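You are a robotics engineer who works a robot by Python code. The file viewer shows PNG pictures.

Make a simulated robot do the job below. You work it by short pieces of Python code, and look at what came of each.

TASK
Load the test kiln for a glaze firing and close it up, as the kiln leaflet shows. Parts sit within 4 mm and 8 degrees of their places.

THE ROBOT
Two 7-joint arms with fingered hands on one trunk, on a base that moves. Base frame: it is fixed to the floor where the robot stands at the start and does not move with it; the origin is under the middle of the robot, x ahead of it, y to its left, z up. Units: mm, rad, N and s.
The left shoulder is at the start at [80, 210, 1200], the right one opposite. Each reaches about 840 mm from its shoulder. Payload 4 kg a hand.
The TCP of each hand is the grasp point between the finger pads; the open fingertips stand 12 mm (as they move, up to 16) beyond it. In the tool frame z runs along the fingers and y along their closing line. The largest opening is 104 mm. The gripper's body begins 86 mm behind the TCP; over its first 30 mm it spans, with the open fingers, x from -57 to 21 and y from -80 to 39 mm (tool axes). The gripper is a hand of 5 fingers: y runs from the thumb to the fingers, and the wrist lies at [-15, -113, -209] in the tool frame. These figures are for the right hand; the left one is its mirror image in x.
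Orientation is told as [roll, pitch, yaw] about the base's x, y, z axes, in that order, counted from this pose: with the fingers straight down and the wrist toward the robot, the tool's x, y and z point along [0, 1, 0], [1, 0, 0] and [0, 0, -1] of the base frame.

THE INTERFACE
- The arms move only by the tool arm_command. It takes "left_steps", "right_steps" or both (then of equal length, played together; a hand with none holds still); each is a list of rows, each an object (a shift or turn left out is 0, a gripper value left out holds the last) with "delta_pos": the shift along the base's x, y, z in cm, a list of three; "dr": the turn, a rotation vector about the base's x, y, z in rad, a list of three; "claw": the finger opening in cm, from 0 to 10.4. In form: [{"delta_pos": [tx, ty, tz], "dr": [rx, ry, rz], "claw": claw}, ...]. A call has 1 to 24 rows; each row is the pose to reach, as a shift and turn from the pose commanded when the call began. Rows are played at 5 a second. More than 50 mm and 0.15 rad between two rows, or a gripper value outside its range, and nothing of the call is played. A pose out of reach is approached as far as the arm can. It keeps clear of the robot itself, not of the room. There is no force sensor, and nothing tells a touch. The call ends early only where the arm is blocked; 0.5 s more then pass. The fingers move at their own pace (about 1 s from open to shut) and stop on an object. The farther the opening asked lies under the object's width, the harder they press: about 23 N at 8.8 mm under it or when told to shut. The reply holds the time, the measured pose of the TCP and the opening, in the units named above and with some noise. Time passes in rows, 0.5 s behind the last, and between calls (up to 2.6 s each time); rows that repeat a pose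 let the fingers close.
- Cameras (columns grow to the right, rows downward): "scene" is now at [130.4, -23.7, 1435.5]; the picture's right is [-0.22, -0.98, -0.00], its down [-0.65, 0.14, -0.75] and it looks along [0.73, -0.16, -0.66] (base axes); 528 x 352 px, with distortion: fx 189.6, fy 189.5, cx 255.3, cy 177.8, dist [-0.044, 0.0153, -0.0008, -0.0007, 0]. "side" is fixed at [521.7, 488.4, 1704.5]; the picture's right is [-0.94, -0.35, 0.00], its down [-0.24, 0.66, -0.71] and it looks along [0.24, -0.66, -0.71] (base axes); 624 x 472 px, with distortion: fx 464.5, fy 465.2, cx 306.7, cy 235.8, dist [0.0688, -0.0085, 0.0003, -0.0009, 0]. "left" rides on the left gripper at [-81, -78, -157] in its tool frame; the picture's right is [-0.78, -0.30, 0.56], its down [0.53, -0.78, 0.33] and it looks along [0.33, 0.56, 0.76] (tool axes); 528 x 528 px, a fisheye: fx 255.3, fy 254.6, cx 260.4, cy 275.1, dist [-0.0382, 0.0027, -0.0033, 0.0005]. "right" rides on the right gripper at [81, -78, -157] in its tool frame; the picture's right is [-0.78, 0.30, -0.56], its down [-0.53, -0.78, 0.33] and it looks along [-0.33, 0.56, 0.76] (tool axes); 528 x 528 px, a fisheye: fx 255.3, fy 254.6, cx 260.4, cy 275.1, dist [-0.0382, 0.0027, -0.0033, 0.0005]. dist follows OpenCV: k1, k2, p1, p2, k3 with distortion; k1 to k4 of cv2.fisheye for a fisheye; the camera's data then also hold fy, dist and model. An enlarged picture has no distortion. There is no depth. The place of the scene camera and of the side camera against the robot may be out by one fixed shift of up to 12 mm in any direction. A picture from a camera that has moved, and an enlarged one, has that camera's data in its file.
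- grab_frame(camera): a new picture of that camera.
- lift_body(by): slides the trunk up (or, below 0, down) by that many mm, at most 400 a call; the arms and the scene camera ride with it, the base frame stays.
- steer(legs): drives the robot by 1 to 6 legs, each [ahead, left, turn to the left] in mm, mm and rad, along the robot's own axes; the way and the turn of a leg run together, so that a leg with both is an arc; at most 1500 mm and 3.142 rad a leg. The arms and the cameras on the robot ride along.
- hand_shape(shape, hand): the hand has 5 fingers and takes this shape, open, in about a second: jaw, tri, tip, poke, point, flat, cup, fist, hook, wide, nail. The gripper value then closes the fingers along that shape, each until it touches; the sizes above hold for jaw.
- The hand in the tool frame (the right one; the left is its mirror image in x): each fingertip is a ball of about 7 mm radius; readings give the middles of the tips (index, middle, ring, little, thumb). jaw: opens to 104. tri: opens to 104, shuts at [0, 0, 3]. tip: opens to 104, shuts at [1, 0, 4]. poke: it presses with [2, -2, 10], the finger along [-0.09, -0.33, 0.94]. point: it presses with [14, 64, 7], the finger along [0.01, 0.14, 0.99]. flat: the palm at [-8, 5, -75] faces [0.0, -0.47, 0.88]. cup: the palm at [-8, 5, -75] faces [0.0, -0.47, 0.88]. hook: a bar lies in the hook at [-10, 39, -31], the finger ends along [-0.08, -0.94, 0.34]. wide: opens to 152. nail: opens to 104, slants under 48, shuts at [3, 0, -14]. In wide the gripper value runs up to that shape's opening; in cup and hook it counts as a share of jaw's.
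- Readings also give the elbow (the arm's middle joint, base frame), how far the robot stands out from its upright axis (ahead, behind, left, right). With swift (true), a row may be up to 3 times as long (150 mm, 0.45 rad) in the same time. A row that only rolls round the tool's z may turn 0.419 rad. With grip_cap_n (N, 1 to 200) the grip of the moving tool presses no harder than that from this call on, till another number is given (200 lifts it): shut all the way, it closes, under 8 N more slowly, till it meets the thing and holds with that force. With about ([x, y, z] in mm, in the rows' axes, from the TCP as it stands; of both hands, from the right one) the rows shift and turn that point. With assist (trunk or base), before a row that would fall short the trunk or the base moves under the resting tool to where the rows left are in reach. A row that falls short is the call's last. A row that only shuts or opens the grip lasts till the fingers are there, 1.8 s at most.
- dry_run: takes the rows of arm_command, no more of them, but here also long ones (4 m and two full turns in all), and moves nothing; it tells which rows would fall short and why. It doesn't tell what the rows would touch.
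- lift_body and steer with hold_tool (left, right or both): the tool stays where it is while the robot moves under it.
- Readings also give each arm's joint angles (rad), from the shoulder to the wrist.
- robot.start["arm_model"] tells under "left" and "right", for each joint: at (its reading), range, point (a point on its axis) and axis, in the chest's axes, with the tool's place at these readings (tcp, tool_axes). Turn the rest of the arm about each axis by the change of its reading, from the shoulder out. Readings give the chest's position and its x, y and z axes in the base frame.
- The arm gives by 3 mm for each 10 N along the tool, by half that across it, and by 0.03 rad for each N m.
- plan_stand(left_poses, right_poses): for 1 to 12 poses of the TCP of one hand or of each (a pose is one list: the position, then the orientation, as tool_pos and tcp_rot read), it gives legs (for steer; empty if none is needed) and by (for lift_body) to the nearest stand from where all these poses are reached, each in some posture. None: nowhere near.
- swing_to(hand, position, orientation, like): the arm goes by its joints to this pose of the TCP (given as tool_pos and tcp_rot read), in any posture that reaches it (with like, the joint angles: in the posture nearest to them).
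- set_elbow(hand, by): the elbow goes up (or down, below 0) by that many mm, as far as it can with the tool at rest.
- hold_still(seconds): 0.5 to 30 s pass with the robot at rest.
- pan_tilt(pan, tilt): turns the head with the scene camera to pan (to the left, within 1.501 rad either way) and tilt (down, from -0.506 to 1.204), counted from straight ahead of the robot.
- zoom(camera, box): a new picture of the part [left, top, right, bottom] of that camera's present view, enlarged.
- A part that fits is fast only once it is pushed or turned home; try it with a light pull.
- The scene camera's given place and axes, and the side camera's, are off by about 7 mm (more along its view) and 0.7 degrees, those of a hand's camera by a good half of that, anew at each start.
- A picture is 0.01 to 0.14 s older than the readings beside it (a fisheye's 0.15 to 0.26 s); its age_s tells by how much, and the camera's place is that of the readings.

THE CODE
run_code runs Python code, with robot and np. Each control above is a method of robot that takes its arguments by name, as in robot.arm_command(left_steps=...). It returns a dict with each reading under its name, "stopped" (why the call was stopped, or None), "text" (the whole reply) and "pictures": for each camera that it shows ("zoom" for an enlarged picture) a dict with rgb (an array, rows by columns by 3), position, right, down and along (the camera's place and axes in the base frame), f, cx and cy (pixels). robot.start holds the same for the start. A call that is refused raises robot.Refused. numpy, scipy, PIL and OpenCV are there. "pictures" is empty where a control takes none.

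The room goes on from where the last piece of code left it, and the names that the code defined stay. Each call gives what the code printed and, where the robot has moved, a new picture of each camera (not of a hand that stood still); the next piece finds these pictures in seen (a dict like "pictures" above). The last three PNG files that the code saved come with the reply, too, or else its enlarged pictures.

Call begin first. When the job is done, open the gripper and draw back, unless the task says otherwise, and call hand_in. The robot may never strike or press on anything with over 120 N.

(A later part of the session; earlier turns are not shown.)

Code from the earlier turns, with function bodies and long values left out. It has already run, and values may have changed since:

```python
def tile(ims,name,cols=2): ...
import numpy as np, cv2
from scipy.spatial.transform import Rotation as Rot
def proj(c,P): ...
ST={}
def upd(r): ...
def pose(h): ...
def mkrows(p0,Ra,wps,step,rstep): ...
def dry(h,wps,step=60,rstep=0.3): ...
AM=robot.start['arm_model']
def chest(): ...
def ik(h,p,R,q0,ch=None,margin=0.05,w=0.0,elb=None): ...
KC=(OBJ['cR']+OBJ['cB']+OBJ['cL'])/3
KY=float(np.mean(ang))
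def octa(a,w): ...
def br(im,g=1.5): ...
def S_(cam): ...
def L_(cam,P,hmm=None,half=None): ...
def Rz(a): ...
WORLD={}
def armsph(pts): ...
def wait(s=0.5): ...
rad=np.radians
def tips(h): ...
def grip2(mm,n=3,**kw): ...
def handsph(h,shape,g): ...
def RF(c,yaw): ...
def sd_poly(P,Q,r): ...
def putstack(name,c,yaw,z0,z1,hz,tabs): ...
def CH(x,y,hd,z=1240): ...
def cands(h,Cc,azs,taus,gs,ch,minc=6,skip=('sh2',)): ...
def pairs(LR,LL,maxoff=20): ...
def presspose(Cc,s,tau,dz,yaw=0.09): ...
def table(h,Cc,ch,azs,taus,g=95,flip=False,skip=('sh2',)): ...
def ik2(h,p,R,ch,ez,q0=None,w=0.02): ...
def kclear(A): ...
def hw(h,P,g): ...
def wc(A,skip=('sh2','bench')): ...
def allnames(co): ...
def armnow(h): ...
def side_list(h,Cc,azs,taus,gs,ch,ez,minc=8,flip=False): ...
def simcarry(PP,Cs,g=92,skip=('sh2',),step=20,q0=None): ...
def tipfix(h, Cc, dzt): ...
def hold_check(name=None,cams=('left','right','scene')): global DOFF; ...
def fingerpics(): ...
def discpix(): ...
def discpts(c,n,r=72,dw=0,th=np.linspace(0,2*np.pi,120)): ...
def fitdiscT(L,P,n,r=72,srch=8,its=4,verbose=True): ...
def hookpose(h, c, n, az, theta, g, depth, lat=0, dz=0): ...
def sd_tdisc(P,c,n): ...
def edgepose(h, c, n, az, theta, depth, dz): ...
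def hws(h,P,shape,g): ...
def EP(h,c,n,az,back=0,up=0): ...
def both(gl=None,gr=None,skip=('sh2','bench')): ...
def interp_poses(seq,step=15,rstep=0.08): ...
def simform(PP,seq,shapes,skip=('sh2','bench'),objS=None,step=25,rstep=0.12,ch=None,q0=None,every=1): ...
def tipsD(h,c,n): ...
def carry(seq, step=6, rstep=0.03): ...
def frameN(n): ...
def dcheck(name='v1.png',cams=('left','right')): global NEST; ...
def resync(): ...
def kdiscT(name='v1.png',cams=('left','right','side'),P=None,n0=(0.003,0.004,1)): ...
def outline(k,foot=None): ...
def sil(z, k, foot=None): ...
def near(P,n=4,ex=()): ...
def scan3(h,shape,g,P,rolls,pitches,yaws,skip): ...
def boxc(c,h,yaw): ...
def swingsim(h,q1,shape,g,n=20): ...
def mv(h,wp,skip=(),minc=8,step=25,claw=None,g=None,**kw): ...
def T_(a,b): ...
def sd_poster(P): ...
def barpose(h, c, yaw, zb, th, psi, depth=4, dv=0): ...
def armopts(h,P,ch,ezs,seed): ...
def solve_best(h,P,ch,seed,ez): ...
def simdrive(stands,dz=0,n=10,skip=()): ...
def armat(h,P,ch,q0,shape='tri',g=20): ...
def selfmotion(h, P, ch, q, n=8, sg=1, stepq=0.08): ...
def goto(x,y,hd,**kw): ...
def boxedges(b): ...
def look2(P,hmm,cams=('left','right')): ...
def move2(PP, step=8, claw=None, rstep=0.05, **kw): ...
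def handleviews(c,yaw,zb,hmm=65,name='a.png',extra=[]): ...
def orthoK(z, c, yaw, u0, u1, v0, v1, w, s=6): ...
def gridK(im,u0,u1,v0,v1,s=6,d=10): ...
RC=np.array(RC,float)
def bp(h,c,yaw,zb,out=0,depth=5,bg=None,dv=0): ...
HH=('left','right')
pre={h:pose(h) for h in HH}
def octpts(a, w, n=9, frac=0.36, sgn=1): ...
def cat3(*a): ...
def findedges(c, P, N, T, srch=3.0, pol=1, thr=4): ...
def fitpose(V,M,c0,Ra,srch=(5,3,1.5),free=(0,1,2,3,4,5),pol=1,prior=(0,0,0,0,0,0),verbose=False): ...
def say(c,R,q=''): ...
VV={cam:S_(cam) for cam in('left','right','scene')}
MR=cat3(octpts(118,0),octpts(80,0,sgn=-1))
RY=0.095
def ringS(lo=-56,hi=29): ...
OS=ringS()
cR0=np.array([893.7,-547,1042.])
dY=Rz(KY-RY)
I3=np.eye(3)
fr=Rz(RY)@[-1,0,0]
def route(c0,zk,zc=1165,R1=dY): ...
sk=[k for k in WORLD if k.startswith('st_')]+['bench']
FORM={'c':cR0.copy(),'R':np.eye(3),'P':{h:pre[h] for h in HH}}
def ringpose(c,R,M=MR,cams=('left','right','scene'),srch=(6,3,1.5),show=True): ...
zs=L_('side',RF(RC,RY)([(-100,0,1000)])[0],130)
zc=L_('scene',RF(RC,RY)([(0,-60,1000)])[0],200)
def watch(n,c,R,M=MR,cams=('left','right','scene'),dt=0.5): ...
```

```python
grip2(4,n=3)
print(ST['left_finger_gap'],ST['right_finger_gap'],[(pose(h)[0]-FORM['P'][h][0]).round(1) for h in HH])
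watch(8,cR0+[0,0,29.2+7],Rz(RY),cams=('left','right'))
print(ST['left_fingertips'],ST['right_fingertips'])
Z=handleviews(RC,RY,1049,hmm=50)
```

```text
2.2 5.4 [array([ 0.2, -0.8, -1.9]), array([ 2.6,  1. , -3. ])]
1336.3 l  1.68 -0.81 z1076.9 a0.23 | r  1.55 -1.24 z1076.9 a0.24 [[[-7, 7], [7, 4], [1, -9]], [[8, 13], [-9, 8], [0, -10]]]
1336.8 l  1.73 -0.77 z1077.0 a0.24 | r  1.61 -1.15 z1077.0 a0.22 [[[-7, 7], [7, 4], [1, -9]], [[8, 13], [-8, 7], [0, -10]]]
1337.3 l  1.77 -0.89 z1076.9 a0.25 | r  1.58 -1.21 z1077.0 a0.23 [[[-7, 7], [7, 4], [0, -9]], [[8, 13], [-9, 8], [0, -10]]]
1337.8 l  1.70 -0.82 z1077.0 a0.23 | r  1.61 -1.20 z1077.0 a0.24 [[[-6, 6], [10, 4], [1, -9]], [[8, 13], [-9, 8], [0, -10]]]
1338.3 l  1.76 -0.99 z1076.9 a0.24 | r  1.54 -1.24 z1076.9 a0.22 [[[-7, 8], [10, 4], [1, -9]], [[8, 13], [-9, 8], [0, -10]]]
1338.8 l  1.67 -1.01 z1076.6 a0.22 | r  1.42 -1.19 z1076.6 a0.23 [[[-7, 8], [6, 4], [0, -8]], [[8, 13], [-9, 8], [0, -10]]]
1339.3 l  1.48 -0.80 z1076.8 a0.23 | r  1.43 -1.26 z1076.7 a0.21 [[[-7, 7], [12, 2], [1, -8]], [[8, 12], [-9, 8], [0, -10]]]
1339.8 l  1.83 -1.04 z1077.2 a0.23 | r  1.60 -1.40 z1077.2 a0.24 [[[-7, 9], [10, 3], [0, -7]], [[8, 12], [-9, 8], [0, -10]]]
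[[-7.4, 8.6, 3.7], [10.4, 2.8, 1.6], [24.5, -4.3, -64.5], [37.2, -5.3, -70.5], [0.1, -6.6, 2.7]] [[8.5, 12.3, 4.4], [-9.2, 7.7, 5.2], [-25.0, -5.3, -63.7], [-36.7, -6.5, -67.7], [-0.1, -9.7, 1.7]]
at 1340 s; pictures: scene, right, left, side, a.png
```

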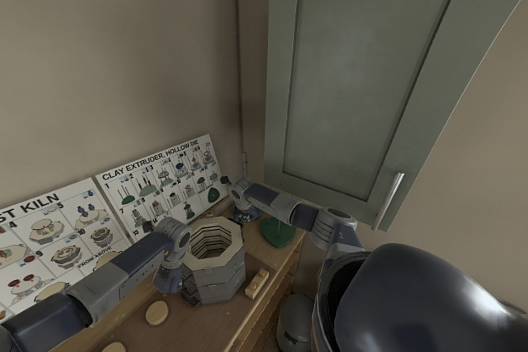

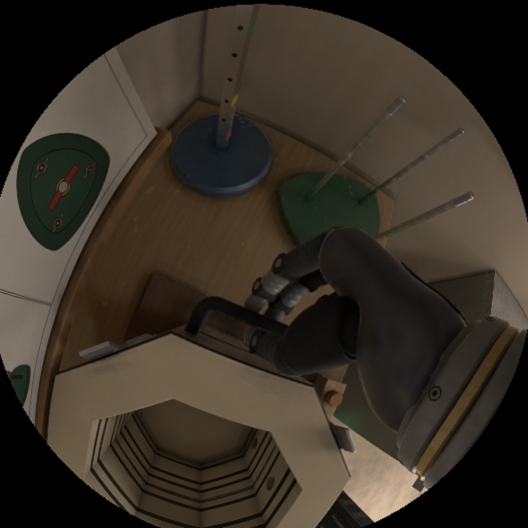

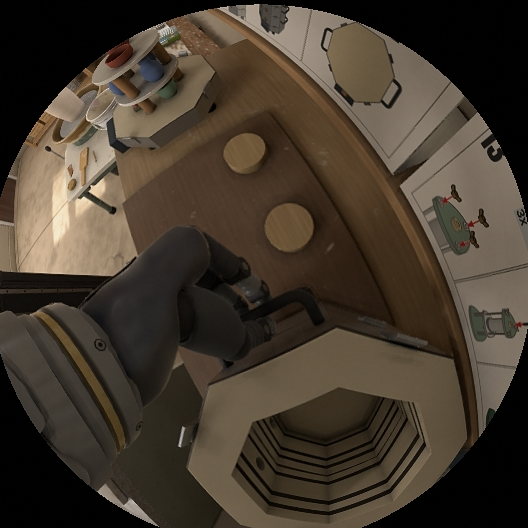

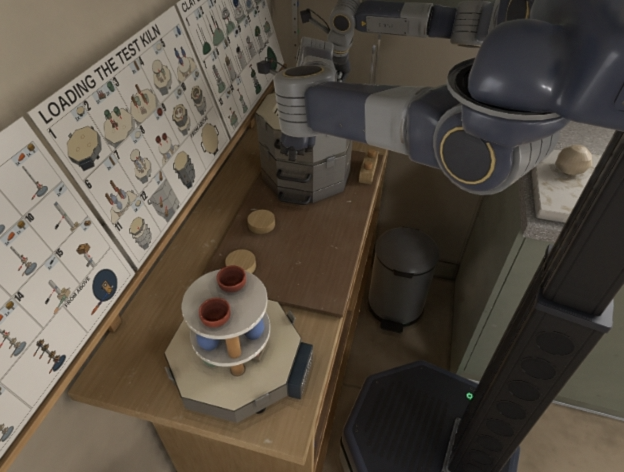

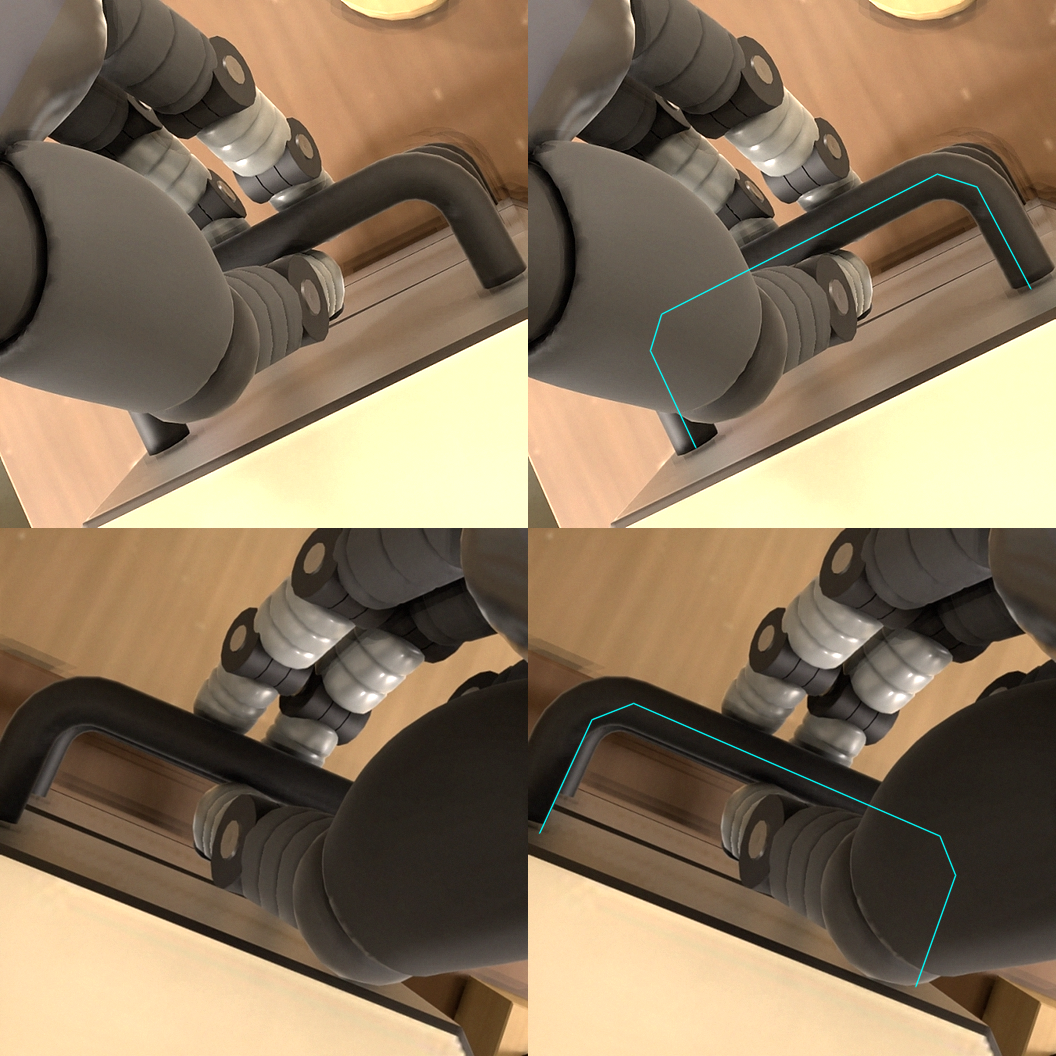

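```python
carry([(cR0+[-1.5,0,-1],I3)],step=2)
o=ringpose(cR0+[0,0,29.2],Rz(RY))
grip2(17,n=3); wait()
print([(pose(h)[0]-FORM['P'][h][0]).round(1) for h in HH])
o=ringpose(cR0+[0,0,29.2],Rz(RY))
move2({h:bp(h,cR0,RY,1042+14,out=3) for h in HH},step=4)
move2({h:bp(h,cR0,RY,1042+50,out=4) for h in HH},step=6)
o=ringpose(cR0+[0,0,29.2],Rz(RY))
```

```text
at [ 892.2 -547.  1041. ] hand errors [[1.5, 0.1, -2.0], [-0.4, 2.9, -1.5]] gaps 2.3 3.1
left c [892.7, -546.3, 1072.9] tilt(x,y) -0.06,-0.05 yaw 0.0929 (83, 83, 0.11)
right c [895.9, -547.8, 1072.4] tilt(x,y) -0.38,-0.46 yaw 0.0900 (61, 65, 0.13)
scene c [897.9, -546.8, 1070.9] tilt(x,y) 0.08,0.39 yaw 0.0883 (61, 119, 0.59)
[array([-0.9,  0.9, -0.9]), array([0.8, 0.7, 0.5])]
left c [893.8, -545.1, 1073.1] tilt(x,y) -0.04,-0.02 yaw 0.0938 (80, 82, 0.14)
right c [896.1, -547.8, 1072.4] tilt(x,y) -0.35,-0.46 yaw 0.0908 (62, 66, 0.12)
scene c [896.0, -545.7, 1073.8] tilt(x,y) 0.24,-0.24 yaw 0.0871 (60, 118, 0.55)
errors {'left': [0.8, -0.5, -0.6], 'right': [-1.1, 0.5, -0.1]}
errors {'left': [-0.3, 1.3, 0.5], 'right': [0.2, -0.2, -0.9]}
left c [894.4, -547.3, 1072.5] tilt(x,y) 0.06,-0.33 yaw 0.0925 (113, 124, 0.13)
right c [896.2, -546.9, 1071.9] tilt(x,y) -0.04,0.22 yaw 0.0941 (68, 84, 0.14)
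scene c [899.6, -548.0, 1068.3] tilt(x,y) -0.11,0.88 yaw 0.0957 (63, 129, 0.63)
at 1348 s; pictures: scene, right, left, side
```

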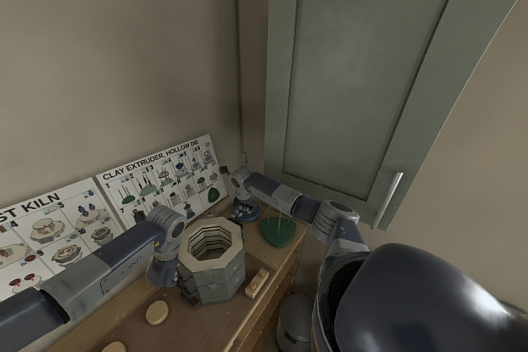

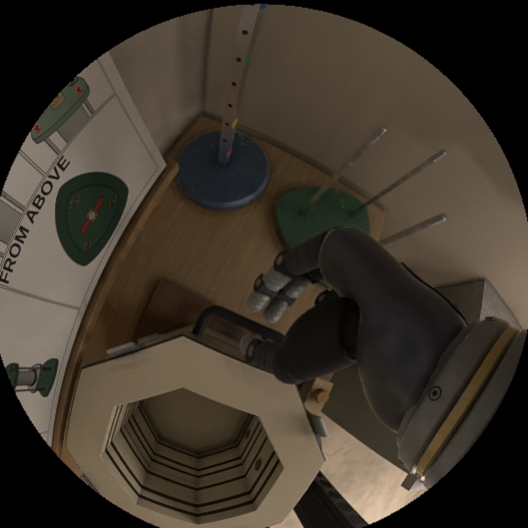

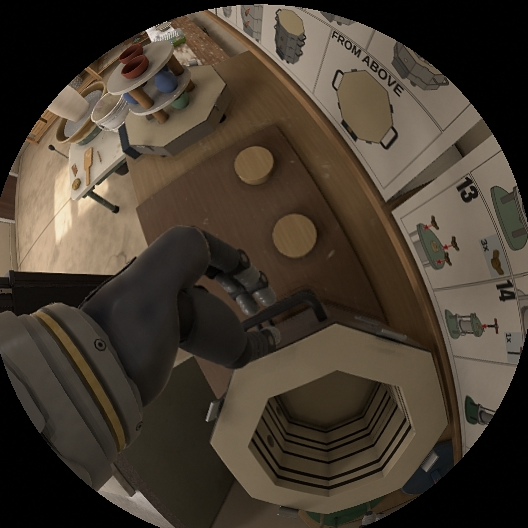

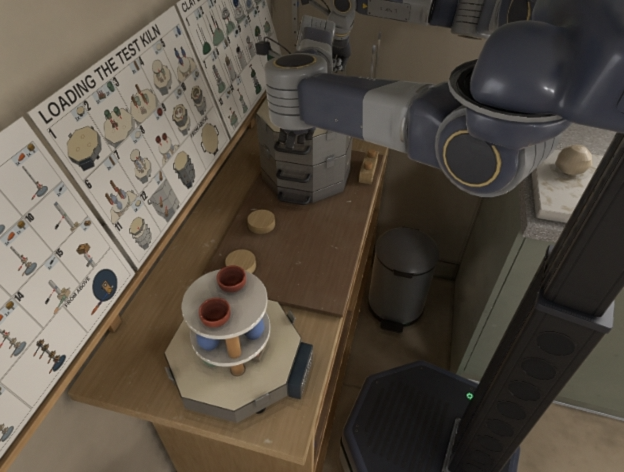

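```python
RC=np.array([895.2,-547.2]); RY=0.092
putstack('st',RC,RY,860.5,1071.2,[881,957,1042],[986,1071.2])
move2({h:bp(h,RC,RY,1150,out=0) for h in HH},step=12)
for h in HH: upd(robot.hand_shape(shape='hook',hand=h))
wait()
HK={}; ims=[]
for g in(104,90,75,60,40,0):
    if g<104: grip2(g,n=2); wait()
    HK[g]={h:np.array(ST[h+'_fingertips']) for h in HH}; print(g,ST['left_finger_gap'],ST['right_finger_gap'],HK[g]['right'].round().tolist())
    c=S_('right'); p,R=pose('right'); z=L_('right',p+R@[-10,39,-31],70); HK[g]['img']=z; HK[g]['pose']=(p,R)
    S_('scene'); z2=L_('scene',p+R@[-10,30,-45],70); HK[g]['img2']=z2
    ims.append(cv2.resize(br(z,2),(400,400)))
grip2(104,n=2); wait()
tile(ims,'a.png',3); tile([br(HK[g]['img2'],1.8) for g in HK],'b.png',3)
```

```text
errors {'left': [0.4, -2.1, 1.3], 'right': [0.6, 0.6, -0.4]}
104 39.8 39.9 [[8.0, 33.0, -16.0], [-10.0, 36.0, -11.0], [-28.0, 31.0, -16.0], [-47.0, 21.0, -29.0], [49.0, 49.0, -41.0]]
90 34.5 34.4 [[8.0, 26.0, -20.0], [-10.0, 29.0, -14.0], [-28.0, 23.0, -19.0], [-46.0, 14.0, -34.0], [49.0, 49.0, -41.0]]
75 28.8 28.5 [[8.0, 19.0, -25.0], [-10.0, 21.0, -20.0], [-28.0, 16.0, -24.0], [-45.0, 10.0, -38.0], [50.0, 48.0, -41.0]]
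60 23.1 23.2 [[7.0, 14.0, -30.0], [-10.0, 15.0, -25.0], [-29.0, 11.0, -30.0], [-45.0, 6.0, -43.0], [49.0, 49.0, -41.0]]
40 15.8 15.4 [[7.0, 9.0, -38.0], [-10.0, 10.0, -34.0], [-26.0, 6.0, -39.0], [-44.0, 2.0, -48.0], [50.0, 49.0, -40.0]]
0 0.6 0.3 [[8.0, 2.0, -60.0], [-11.0, 2.0, -58.0], [-27.0, -0.0, -60.0], [-44.0, -3.0, -63.0], [44.0, 52.0, -42.0]]
at 1364 s; pictures: scene, right, left, side, a.png, b.png
```

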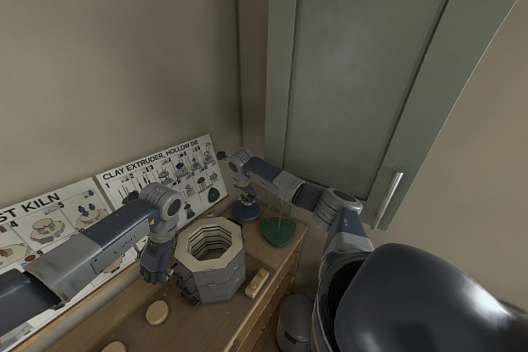

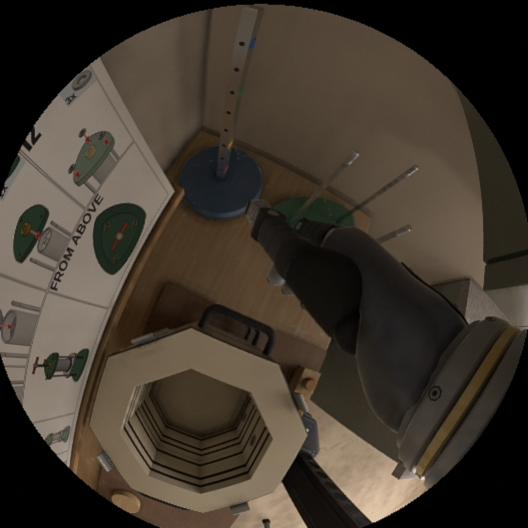

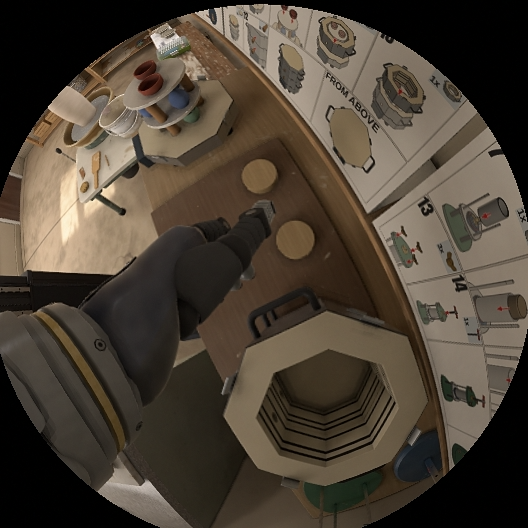

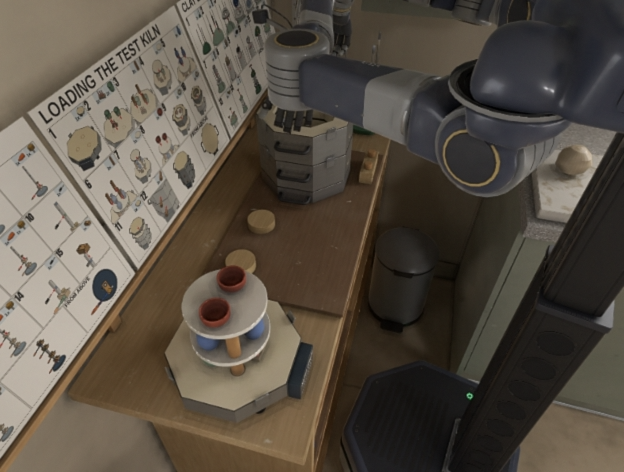

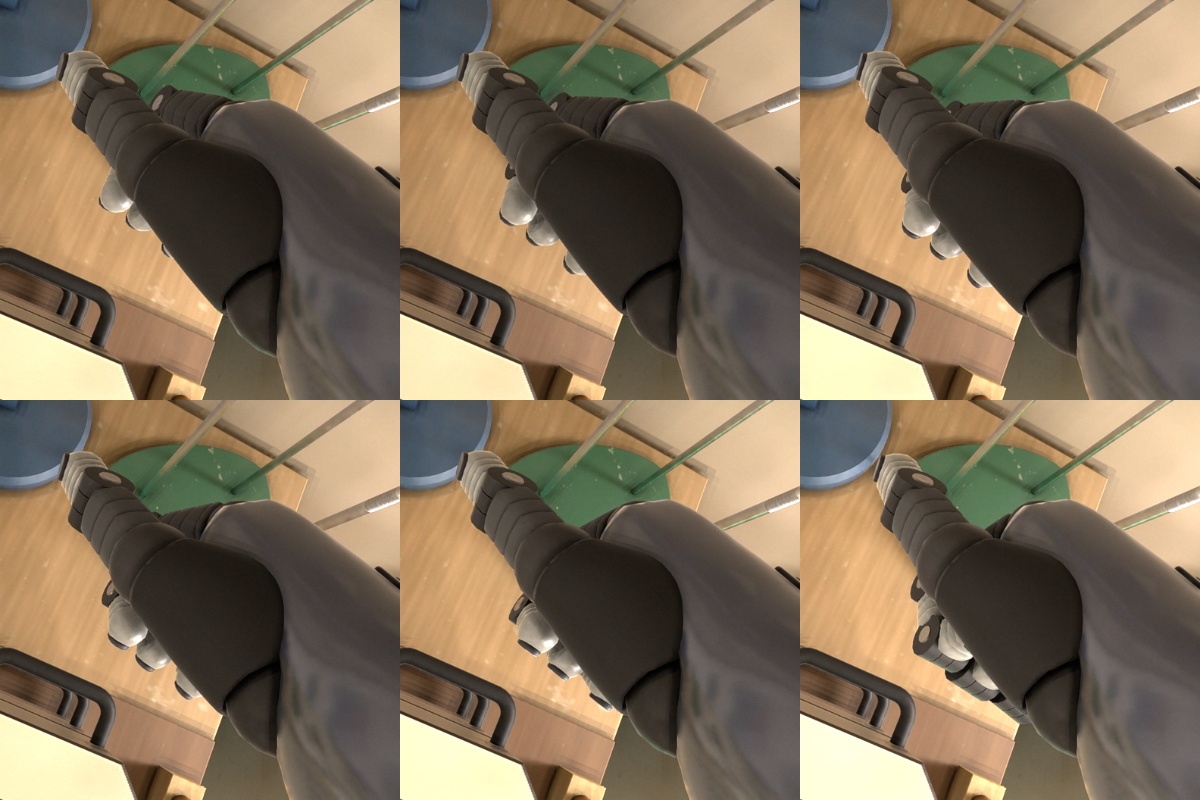

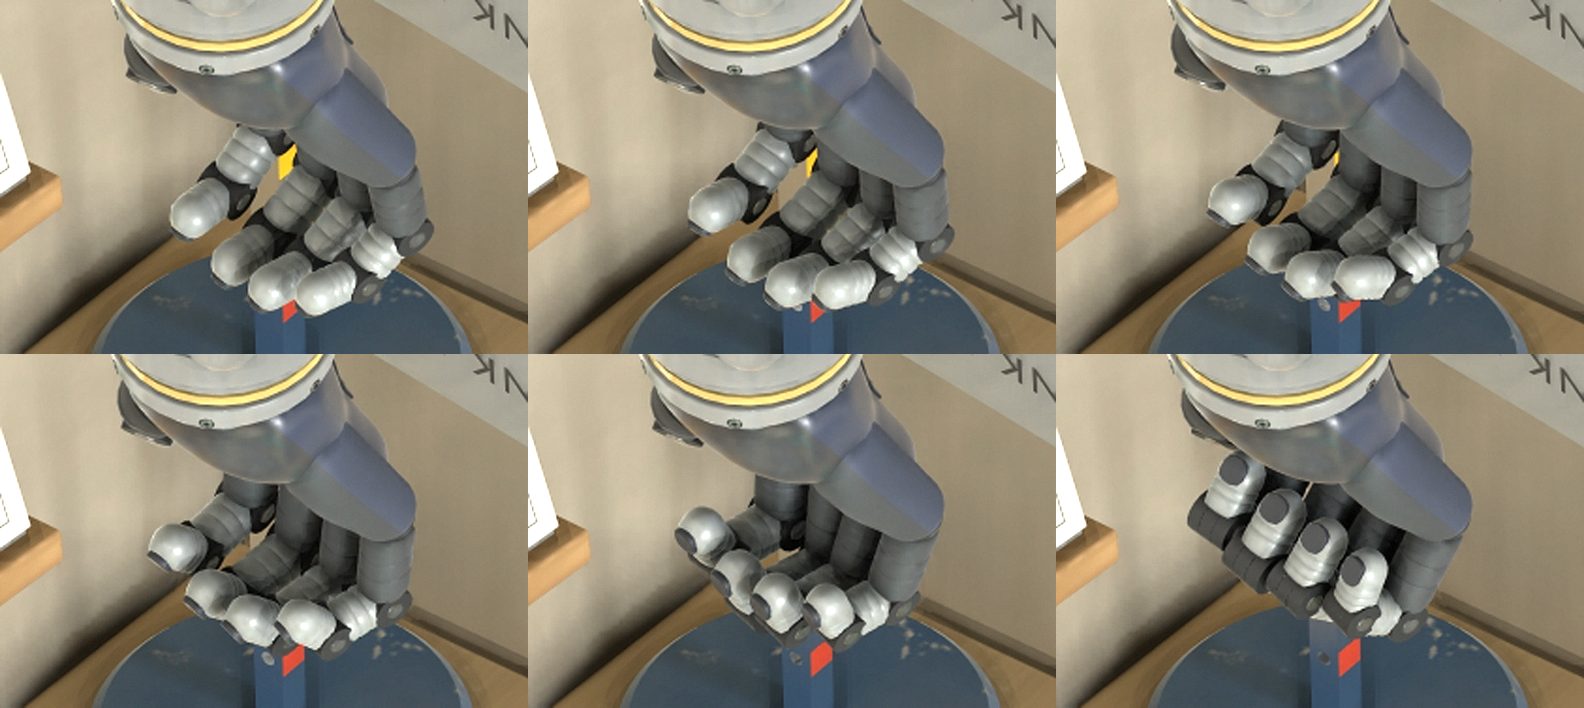

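```python
_hs0=handsph
def hooksph(h,g=104):
    T=HK[104]['right'].astype(float); S=[]
    kn=np.array([[12,30,-80],[-9,30,-80],[-28,28,-82],[-45,22,-88.]]); L1=[46,48,46,42]; L2=[29,32,29,26]; dd=np.array([0,-0.94,0.34])
    for i in range(4):
        tip=T[i]; dip=tip-15*dd; a=kn[i]; v=dip-a; D=np.linalg.norm(v); u=v/D; x=(L1[i]**2-L2[i]**2+D*D)/(2*D); nn=np.array([0,u[2],-u[1]]); nn/=np.linalg.norm(nn)
        pip=a+u*x+nn*np.sqrt(max(L1[i]**2-x*x,0))
        for f in(0,0.5,1): S.append(np.r_[tip*(1-f)+dip*f,7+f])
        for f in(0.33,0.66,1): S.append(np.r_[dip*(1-f)+pip*f,8+f*0.7])
        for f in(0.25,0.5,0.75,1): S.append(np.r_[pip*(1-f)+a*f,9+f])
    for f in np.linspace(0,1,9): S.append(np.r_[T[4]*(1-f)+np.array([12,-22,-105])*f,8+11*f])
    S=np.vstack([S,_hs0('right','tri',20)[-23:]])
    if h=='left': S[:,0]*=-1
    return S
def handsph(h,shape,g): return hooksph(h) if shape=='hook' else _hs0(h,shape,g)
def drawS(z,A,g=1.8):
    im=br(z,g).copy()
    for s in A:
        uv=proj(z,s[None,:3])[0]; r=s[3]*z['f']/((s[:3]-z['position'])@z['along']); cv2.circle(im,tuple(int(round(a*16)) for a in uv),int(r*16),(0,255,255),1,cv2.LINE_AA,4)
    return im
p,R=pose('right'); A=hws('right',(p,R),'hook',104)
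S_('scene'); z=L_('scene',p+R@[-10,30,-45],70); S_('side'); pl,Rl=pose('left'); z2=L_('side',pl+Rl@[10,40,-30],60); S_('left'); z3=L_('left',p+R@[-10,30,-45],70)
tile([drawS(z,A[:49]),drawS(z2,hws('left',(pl,Rl),'hook',104)[:40]),br(z3,2.2),drawS(z3,A[:49],2.2)],'a.png')
print(hooksph('right')[:40].round().reshape(4,10,4)[:,[0,2,5,9]].tolist())
def hookpose(h,c,yaw,zb,th,out=0,dv=0,pitch=0):
    s=1 if h=='left' else -1; Fr=Rz(yaw); e=Fr@[0,s,0]; b=Fr@[1,0,0]; up=np.array([0,0,1.]); m=np.array([-s,1,1.])
    d=np.array([55,12.5,13.])*m; d/=np.linalg.norm(d); y1=np.array([0,1.,0])-d[1]*d; y1/=np.linalg.norm(y1); z1=np.cross(d*(-s),y1)
    yw=e*np.sin(th)-up*np.cos(th); zw=-e*np.cos(th)-up*np.sin(th); R=np.c_[b,yw,zw]@np.c_[d,y1,z1].T
    R=Rot.from_rotvec(Fr@[0,pitch,0]).as_matrix()@R
    Bt=np.array([-19.5,39.5,-27.2])*m     # middle between the two carrying fingers' end joints
    B=np.r_[c[:2],zb-12.3]+e*(148.5+out)+b*dv
    return B-R@Bt,R
for h in HH:
    P=hookpose(h,RC,RY,1042,rad(55)); print(h,np.linalg.det(P[1]).round(3)); A=hws(h,P,'hook',104); Q=(A[:,:3]-[RC[0],RC[1],1042])@Rz(RY)
    print(Q[:40].reshape(4,10,3)[:,[0,2,5]].round().tolist(),'wrist',Q[-6].round(),'cam',Q[-5].round(),wc(A,()),wc(A,[k for k in WORLD if k.startswith('st_')]))
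```

```text
[[[8.0, 33.0, -16.0, 7.0], [8.0, 47.0, -21.0, 8.0], [10.0, 61.0, -46.0, 9.0], [12.0, 30.0, -80.0, 10.0]], [[-10.0, 36.0, -11.0, 7.0], [-10.0, 50.0, -16.0, 8.0], [-9.0, 63.0, -45.0, 9.0], [-9.0, 30.0, -80.0, 10.0]], [[-28.0, 31.0, -16.0, 7.0], [-28.0, 45.0, -21.0, 8.0], [-28.0, 58.0, -47.0, 9.0], [-28.0, 28.0, -82.0, 10.0]], [[-47.0, 21.0, -29.0, 7.0], [-47.0, 35.0, -34.0, 8.0], [-46.0, 49.0, -56.0, 9.0], [-45.0, 22.0, -88.0, 10.0]]]
left 1.0
[[[28.0, 135.0, -9.0], [30.0, 150.0, -13.0], [28.0, 176.0, -1.0]], [[12.0, 136.0, -20.0], [14.0, 150.0, -24.0], [11.0, 178.0, -9.0]], [[-7.0, 135.0, -19.0], [-6.0, 149.0, -23.0], [-9.0, 175.0, -10.0]], [[-30.0, 136.0, -9.0], [-29.0, 150.0, -13.0], [-30.0, 175.0, -4.0]]] wrist [-69. 135. 214.] cam [ 42. 129. 204.] (-0.9, 'st_h2L') (58.7, 'poster')
right 1.0
[[[28.0, -135.0, -9.0], [30.0, -150.0, -13.0], [28.0, -176.0, -1.0]], [[12.0, -136.0, -20.0], [14.0, -150.0, -24.0], [11.0, -178.0, -9.0]], [[-7.0, -135.0, -19.0], [-6.0, -149.0, -23.0], [-9.0, -175.0, -10.0]], [[-30.0, -136.0, -9.0], [-29.0, -150.0, -13.0], [-30.0, -175.0, -4.0]]] wrist [ -69. -135.  214.] cam [  42. -129.  204.] (-0.9, 'st_h2R') (17.9, 'cab')
at 1364 s; pictures: a.png
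```

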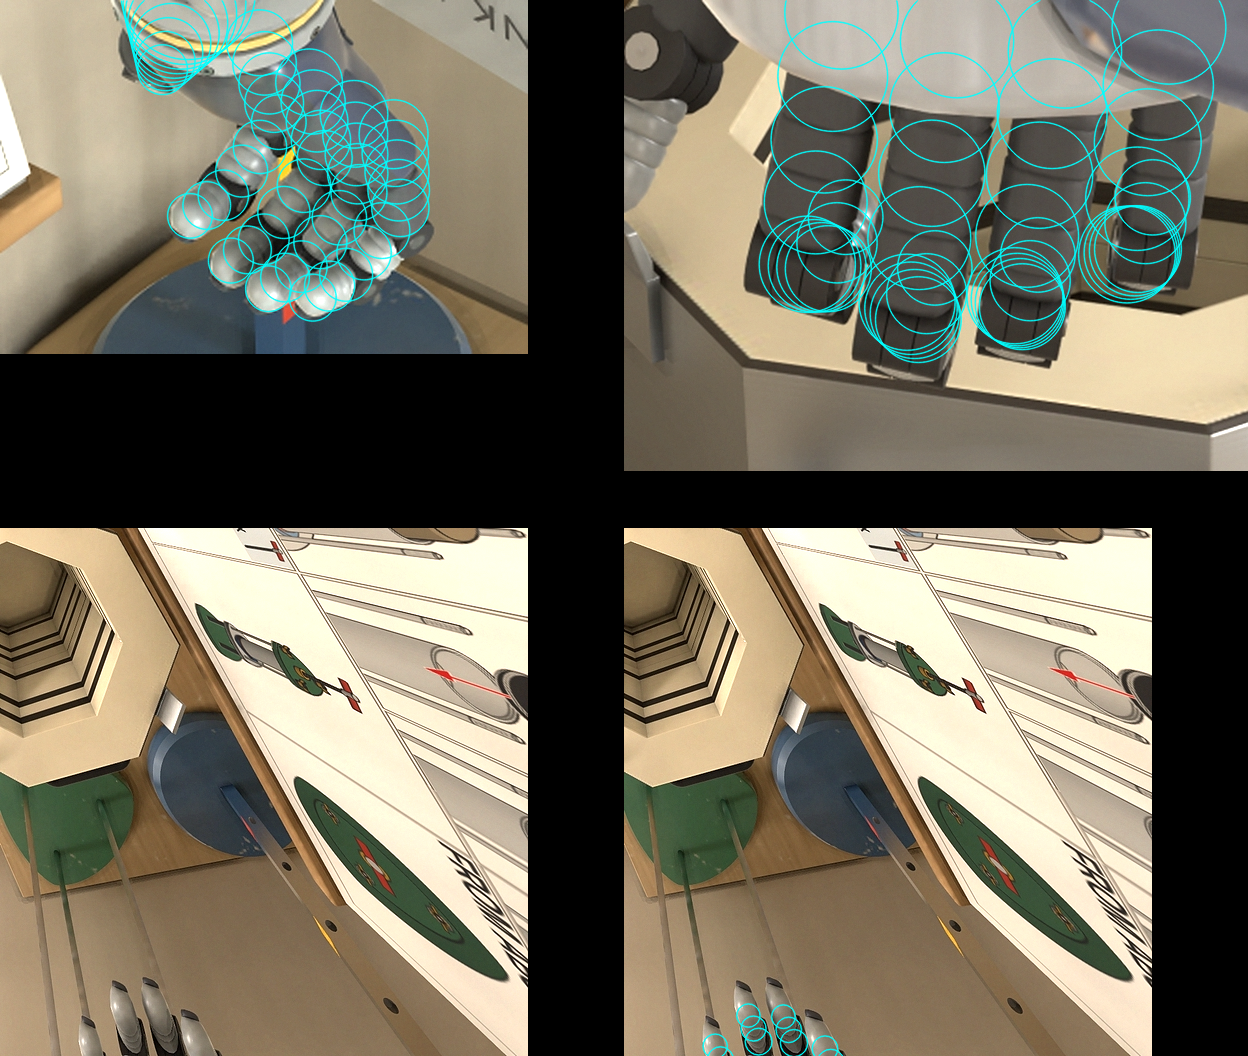

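```python
HT_={'left':rad(52),'right':rad(57)}; HA_={'left':rad(64),'right':rad(72)}
def scoop(h,c,yaw,zb,ztop):
    return [hookpose(h,c,yaw,ztop,HA_[h],out=33),hookpose(h,c,yaw,zb-6,HA_[h],out=31),hookpose(h,c,yaw,zb-7,(HA_[h]+HT_[h])/2+0.03,out=6),hookpose(h,c,yaw,zb-6,HT_[h],out=0)]
def simpath(h,wps,ch=None,q0=None,P0=None,shape='hook',g=104,skip=(),show=True):
    p0,Ra=P0 or pose(h); q=np.array(ST[h+'_joint angles']) if q0 is None else q0; rg=np.array(AM[h]['range'])
    for w in wps:
        wh=(1e9,''); wa=(1e9,''); mm=(9,0); em=0
        for p,R in mkrows(p0,Ra,[w],4,0.04):
            q,e,pts=ik(h,p,R,q,ch,margin=0.0); wh=min(wh,wc(hws(h,(p,R),shape,g),skip)); wa=min(wa,wc(armsph(pts),skip)); m=np.r_[q-rg[:,0],rg[:,1]-q]; mm=min(mm,(round(m.min(),2),int(m.argmin()%7+1))); em=max(em,e)
        p0,Ra=w
        if show: print(h,p.round(),'hand',wh,'arm',wa,'margin',mm,'e',round(em,1),q.round(2).tolist())
    return q
qq={}
for h in HH:
    w=scoop(h,RC,RY,1042,1135); print(dry(h,w)[:200]); qq[h]=simpath(h,w)
PH={h:hookpose(h,RC,RY,1042,HT_[h]) for h in HH}
cR0=np.r_[RC,1042.]; dY=Rz(KY-RY); OSw=np.c_[OS[:,:3]@Rz(RY).T,OS[:,3]]
x0,y0,h0=ST['robot x, y, heading']; cp,cR_=chest()
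up_=np.array([0,0,58.])
seq=[(cR0+up_,I3),(cR0+up_+[-35,50,5],I3),(np.array([820,-330,1135.]),dY),(np.array([812,-200,1160.]),dY),(np.r_[KC[:2],1160],dY)]
q=simform({h:(PH[h][0]+up_,PH[h][1]) for h in HH},seq,{h:('hook',104) for h in HH},skip=['bench'],objS=OSw,step=40,ch=(cp+up_,cR_),q0=qq)
```

```text
every row is in reach
left fingertips at the last pose, as now bent (base frame): [[909.0, -408.0, 1028.0], [895.0, -410.0, 1015.0], [875.0, -412.0, 1017.0], [852.0, -413.0, 1027.0], [943.0, -377.0, 1
left [ 899. -414. 1122.] hand (57.7, 'st_body') arm (197.9, 'poster') margin (0.36, 6) e 0.0 [-0.37, 1.5, -1.66, 0.77, -1.9, 1.54, -0.25]
left [ 899. -416. 1023.] hand (4.8, 'st_h2L') arm (104.7, 'st_t11') margin (0.47, 6) e 0.0 [-0.45, 1.32, -1.71, 0.6, -1.95, 1.36, -0.26]
left [ 902. -441. 1026.] hand (4.4, 'st_h2L') arm (104.9, 'st_t11') margin (0.51, 4) e 0.0 [-0.49, 1.32, -1.69, 0.54, -1.94, 1.29, -0.27]
left [ 902. -446. 1033.] hand (4.3, 'st_h2L') arm (107.5, 'st_t11') margin (0.56, 4) e 0.0 [-0.36, 1.32, -1.68, 0.72, -1.98, 1.2, -0.18]
every row is in reach
right fingertips at the last pose, as now bent (base frame): [[934.0, -680.0, 1027.0], [919.0, -682.0, 1015.0], [900.0, -683.0, 1017.0], [876.0, -687.0, 1029.0], [973.0, -701.0, 
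right [ 923. -678. 1115.] hand (31.4, 'cab') arm (34.9, 'cab') margin (0.56, 6) e 0.0 [0.96, 1.28, -1.36, 1.16, -2.2, 1.3, -1.68]
right [ 923. -676. 1016.] hand (4.8, 'st_h2R') arm (43.6, 'cab') margin (0.56, 5) e 0.0 [0.93, 1.12, -1.45, 1.03, -2.3, 1.1, -1.68]
right [ 921. -651. 1020.] hand (6.0, 'st_h2R') arm (49.5, 'cab') margin (0.57, 5) e 0.0 [0.93, 1.11, -1.41, 1.05, -2.22, 1.14, -1.69]
right [ 920. -645. 1029.] hand (3.4, 'st_h2R') arm (22.7, 'cab') margin (0.67, 5) e 0.0 [0.92, 1.11, -1.33, 0.97, -2.05, 1.18, -1.82]
[ 895. -547. 1100.] l dq0.01 q4 0.74 q6 1.21 mg0.70(j4) (10.5, 'st_body') e0 | r dq0.01 q4 0.98 q6 1.19 mg0.81(j5) (10.3, 'st_body') e0 156 (-27.2, 'st_body')
[ 878. -522. 1102.] l dq0.21 q4 0.95 q6 1.24 mg0.76(j6) (30.8, 'st_h2L') e0 | r dq0.16 q4 1.14 q6 1.23 mg0.76(j5) (0.4, 'st_body') e0 158 (-24.7, 'st_body')
[ 860. -497. 1105.] l dq0.18 q4 1.13 q6 1.27 mg0.74(j6) (46.5, 'st_h2L') e0 | r dq0.14 q4 1.28 q6 1.26 mg0.71(j5) (2.1, 'st_body') e0 158 (-22.2, 'st_body')
[ 852. -464. 1111.] l dq0.16 q4 1.29 q6 1.29 mg0.72(j6) (76.3, 'st_h2L') e0 | r dq0.11 q4 1.40 q6 1.30 mg0.67(j5) (8.1, 'st_body') e0 158 (-16.2, 'st_body')
[ 844. -430. 1117.] l dq0.15 q4 1.44 q6 1.30 mg0.71(j6) (107.8, 'poster') e0 | r dq0.11 q4 1.50 q6 1.34 mg0.63(j5) (14.1, 'st_body') e0 158 (-10.2, 'st_body')
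[ 836. -397. 1123.] l dq0.13 q4 1.57 q6 1.31 mg0.70(j6) (114.0, 'poster') e0 | r dq0.11 q4 1.59 q6 1.39 mg0.59(j5) (20.1, 'st_body') e0 158 (-7.9, 'st_t11')
[ 828. -363. 1129.] l dq0.12 q4 1.69 q6 1.31 mg0.70(j6) (120.3, 'poster') e0 | r dq0.11 q4 1.66 q6 1.43 mg0.55(j5) (26.1, 'st_body') e0 158 (1.8, 'st_body')
[ 820. -330. 1135.] l dq0.12 q4 1.80 q6 1.30 mg0.70(j3) (126.5, 'poster') e0 | r dq0.11 q4 1.72 q6 1.48 mg0.52(j5) (25.1, 'st_t11') e0 158 (2.8, 'st_t11')
[ 818. -298. 1141.] l dq0.12 q4 1.88 q6 1.28 mg0.68(j3) (127.4, 'poster') e0 | r dq0.09 q4 1.74 q6 1.52 mg0.48(j6) (29.2, 'st_t11') e0 158 (21.6, 'st_body')
[ 816. -265. 1148.] l dq0.12 q4 1.94 q6 1.25 mg0.62(j4) (104.8, 'b2') e0 | r dq0.10 q4 1.75 q6 1.57 mg0.44(j6) (47.3, 'st_body') e0 158 (48.3, 'st_h2L')
[ 814. -232. 1154.] l dq0.12 q4 2.00 q6 1.22 mg0.57(j4) (82.8, 'b2') e0 | r dq0.11 q4 1.75 q6 1.60 mg0.40(j6) (67.7, 'st_body') e0 158 (66.4, 'poster')
[ 812. -200. 1160.] l dq0.13 q4 2.04 q6 1.17 mg0.52(j4) (69.0, 'b2') e0 | r dq0.11 q4 1.74 q6 1.64 mg0.37(j6) (89.4, 'st_body') e0 158 (67.3, 'poster')
[ 812. -161. 1160.] l dq0.14 q4 2.06 q6 1.10 mg0.51(j4) (52.5, 'b2') e0 | r dq0.14 q4 1.68 q6 1.65 mg0.36(j6) (114.1, 'st_h2L') e0 158 (57.6, 'b2')
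[ 813. -122. 1160.] l dq0.14 q4 2.05 q6 1.03 mg0.51(j4) (48.2, 'b2') e0 | r dq0.14 q4 1.62 q6 1.66 mg0.35(j6) (124.2, 'poster') e0 158 (28.4, 'b2')
[ 813.  -83. 1160.] l dq0.16 q4 2.03 q6 0.96 mg0.53(j2) (48.5, 'b2') e0 | r dq0.14 q4 1.53 q6 1.66 mg0.35(j6) (120.7, 'poster') e0 158 (24.1, 'b2')
[ 813.  -44. 1160.] l dq0.17 q4 1.98 q6 0.91 mg0.44(j1) (48.4, 'b1') e0 | r dq0.14 q4 1.43 q6 1.64 mg0.36(j6) (117.3, 'poster') e0 158 (24.1, 'b2')
[ 814.   -6. 1160.] l dq0.18 q4 1.92 q6 0.87 mg0.35(j1) (49.5, 'b1') e0 | r dq0.13 q4 1.32 q6 1.63 mg0.38(j6) (113.8, 'poster') e0 158 (24.3, 'b1')
[ 814.   33. 1160.] l dq0.19 q4 1.84 q6 0.86 mg0.28(j1) (63.7, 'b1') e0 | r dq0.14 q4 1.18 q6 1.60 mg0.41(j6) (110.3, 'poster') e0 158 (24.3, 'b1')
[ 814.   72. 1160.] l dq0.18 q4 1.75 q6 0.87 mg0.23(j1) (88.7, 'b1') e0 | r dq0.16 q4 1.02 q6 1.56 mg0.45(j6) (88.8, 'b2') e0 158 (31.5, 'b1')
at 1364 s; pictures: scene, side
```

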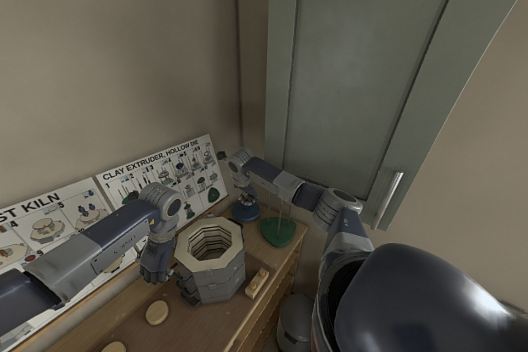

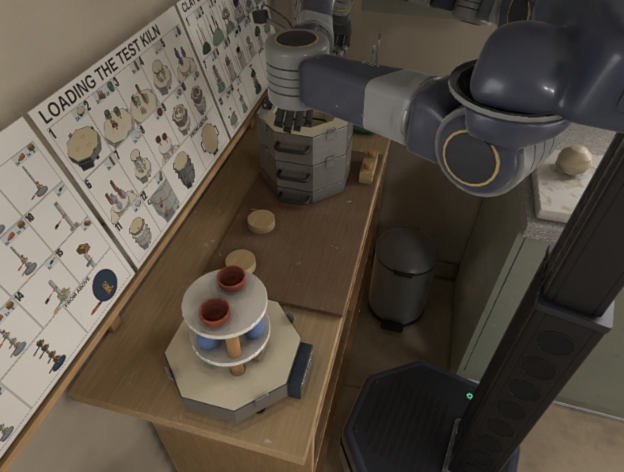

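```python
SW={h:scoop(h,RC,RY,1042,1135) for h in HH}
move2({h:SW[h][0] for h in HH},step=8)
move2({h:SW[h][1] for h in HH},step=8)
both(skip=())
def sideviews(c,yaw,zb,name='b.png',hmm=70):
    rf=RF(np.array(c),yaw); ims=[]
    for cam,s in(('side',-1),('scene',-1),('scene',1)):
        S_(cam); z=L_(cam,rf([(s*149,0,zb-5)])[0],hmm); ims.append(cv2.resize(br(z,1.9),(600,int(600*z['rgb'].shape[0]/z['rgb'].shape[1]))))
    tile(ims,name,3)
Z=handleviews(RC,RY,1042,hmm=60); sideviews(RC,RY,1042)
```

```text
errors {'left': [-0.2, 1.3, -0.4], 'right': [0.7, -1.3, -0.3]}
errors {'left': [0.1, -0.8, -1.2], 'right': [-1.7, 1.1, 1.0]}
pair 115 L (11.8, 'st_h2L') (267.0, 'l2') R (11.2, 'st_h2R') elbows [727.4, -146.2, 1329.2] [529.0, -668.2, 1268.0] chest 1400.8
at 1370 s; pictures: scene, right, left, side, a.png, b.png
```

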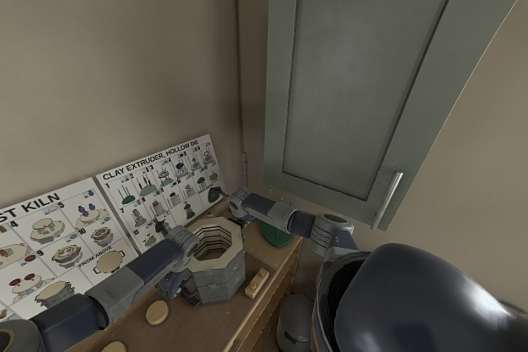

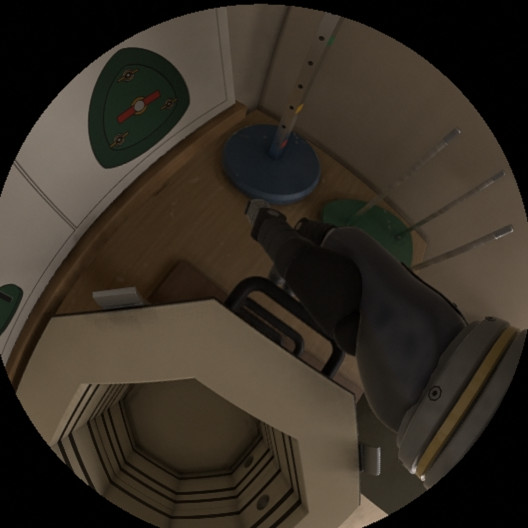

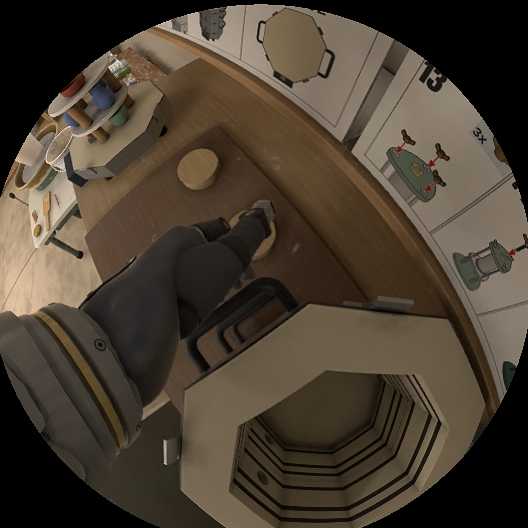

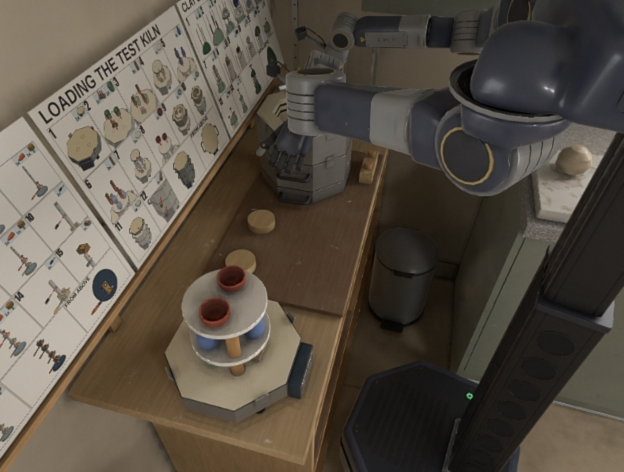

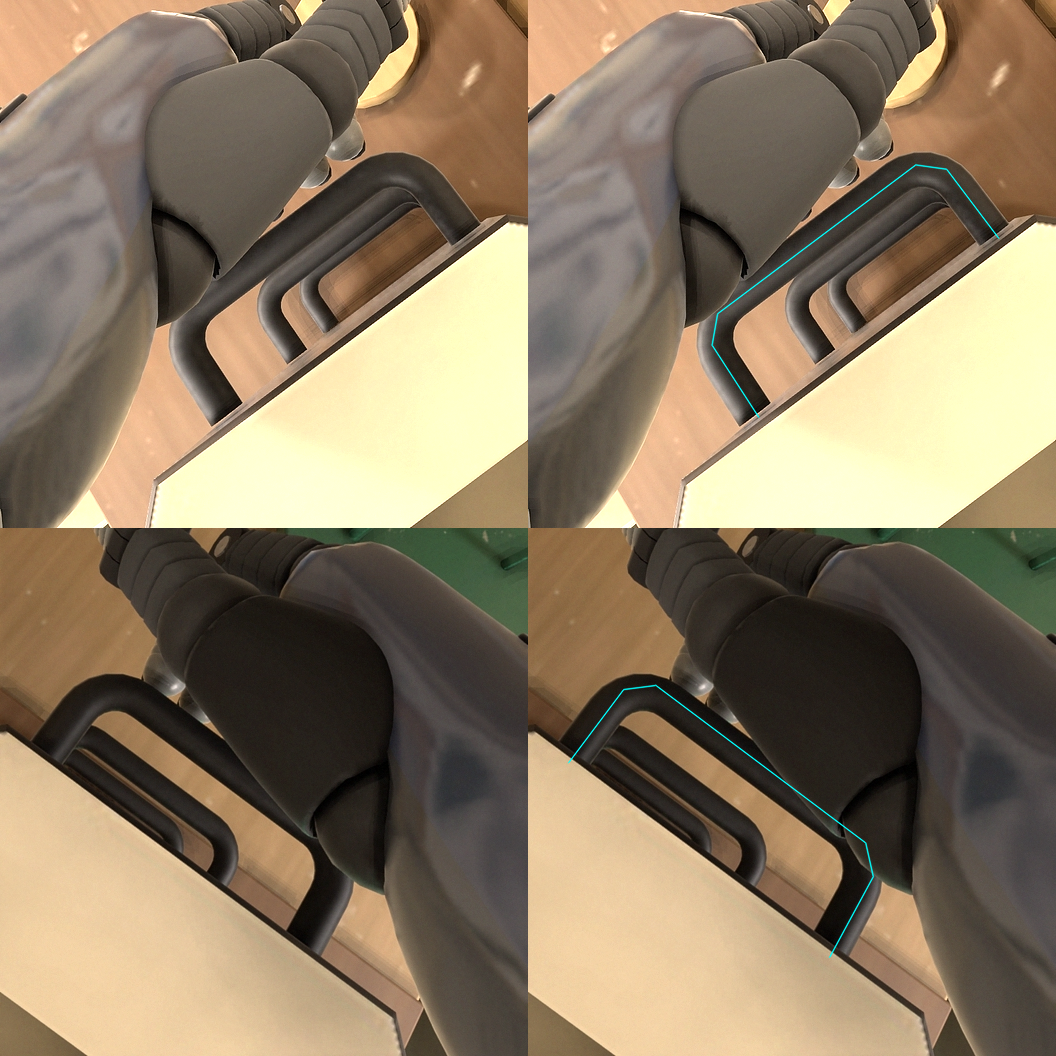

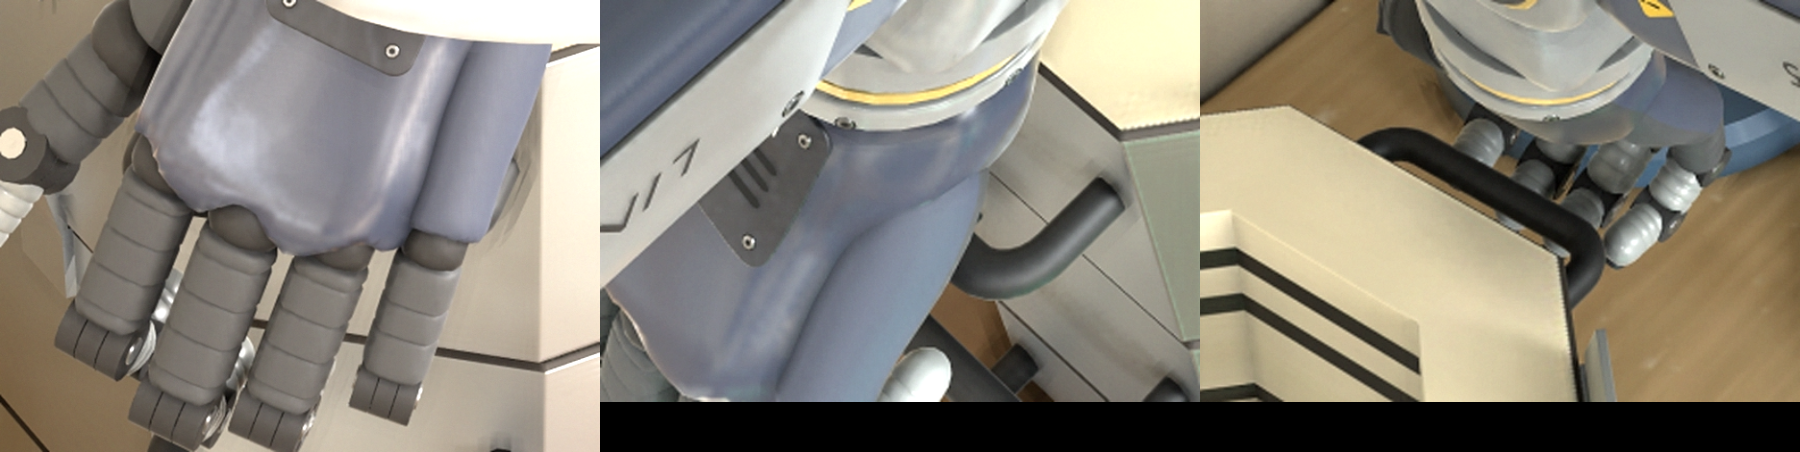

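```python
move2({h:SW[h][2] for h in HH},step=5)
move2({h:SW[h][3] for h in HH},step=5,rstep=0.04)
both(skip=())
o=ringpose(np.r_[RC,1071.2],Rz(RY))
Z=handleviews(RC,RY,1042,hmm=60); sideviews(RC,RY,1042)
p,R=pose('right'); S_('scene'); z=L_('scene',p+R@[-15,-113,-209],200); tile([br(z,1.6)],'c.png',1)
```

```text
errors {'left': [-0.2, 0.9, 0.5], 'right': [1.5, 0.4, -0.1]}
errors {'left': [-0.3, -0.1, 0.9], 'right': [-1.8, -1.0, 0.6]}
pair 158 L (3.5, 'st_h2L') (255.0, 'l2') R (3.6, 'st_h2R') elbows [735.7, -126.1, 1328.9] [533.1, -667.1, 1262.7] chest 1400.8
left c [894.9, -546.2, 1072.0] tilt(x,y) -0.06,-0.17 yaw 0.0969 (114, 120, 0.18)
right c [896.3, -546.6, 1071.8] tilt(x,y) -0.10,0.36 yaw 0.0946 (92, 102, 0.17)
scene c [899.1, -547.6, 1069.3] tilt(x,y) -0.20,0.36 yaw 0.0921 (51, 117, 0.69)
at 1373 s; pictures: scene, right, left, side, a.png, b.png, c.png
```

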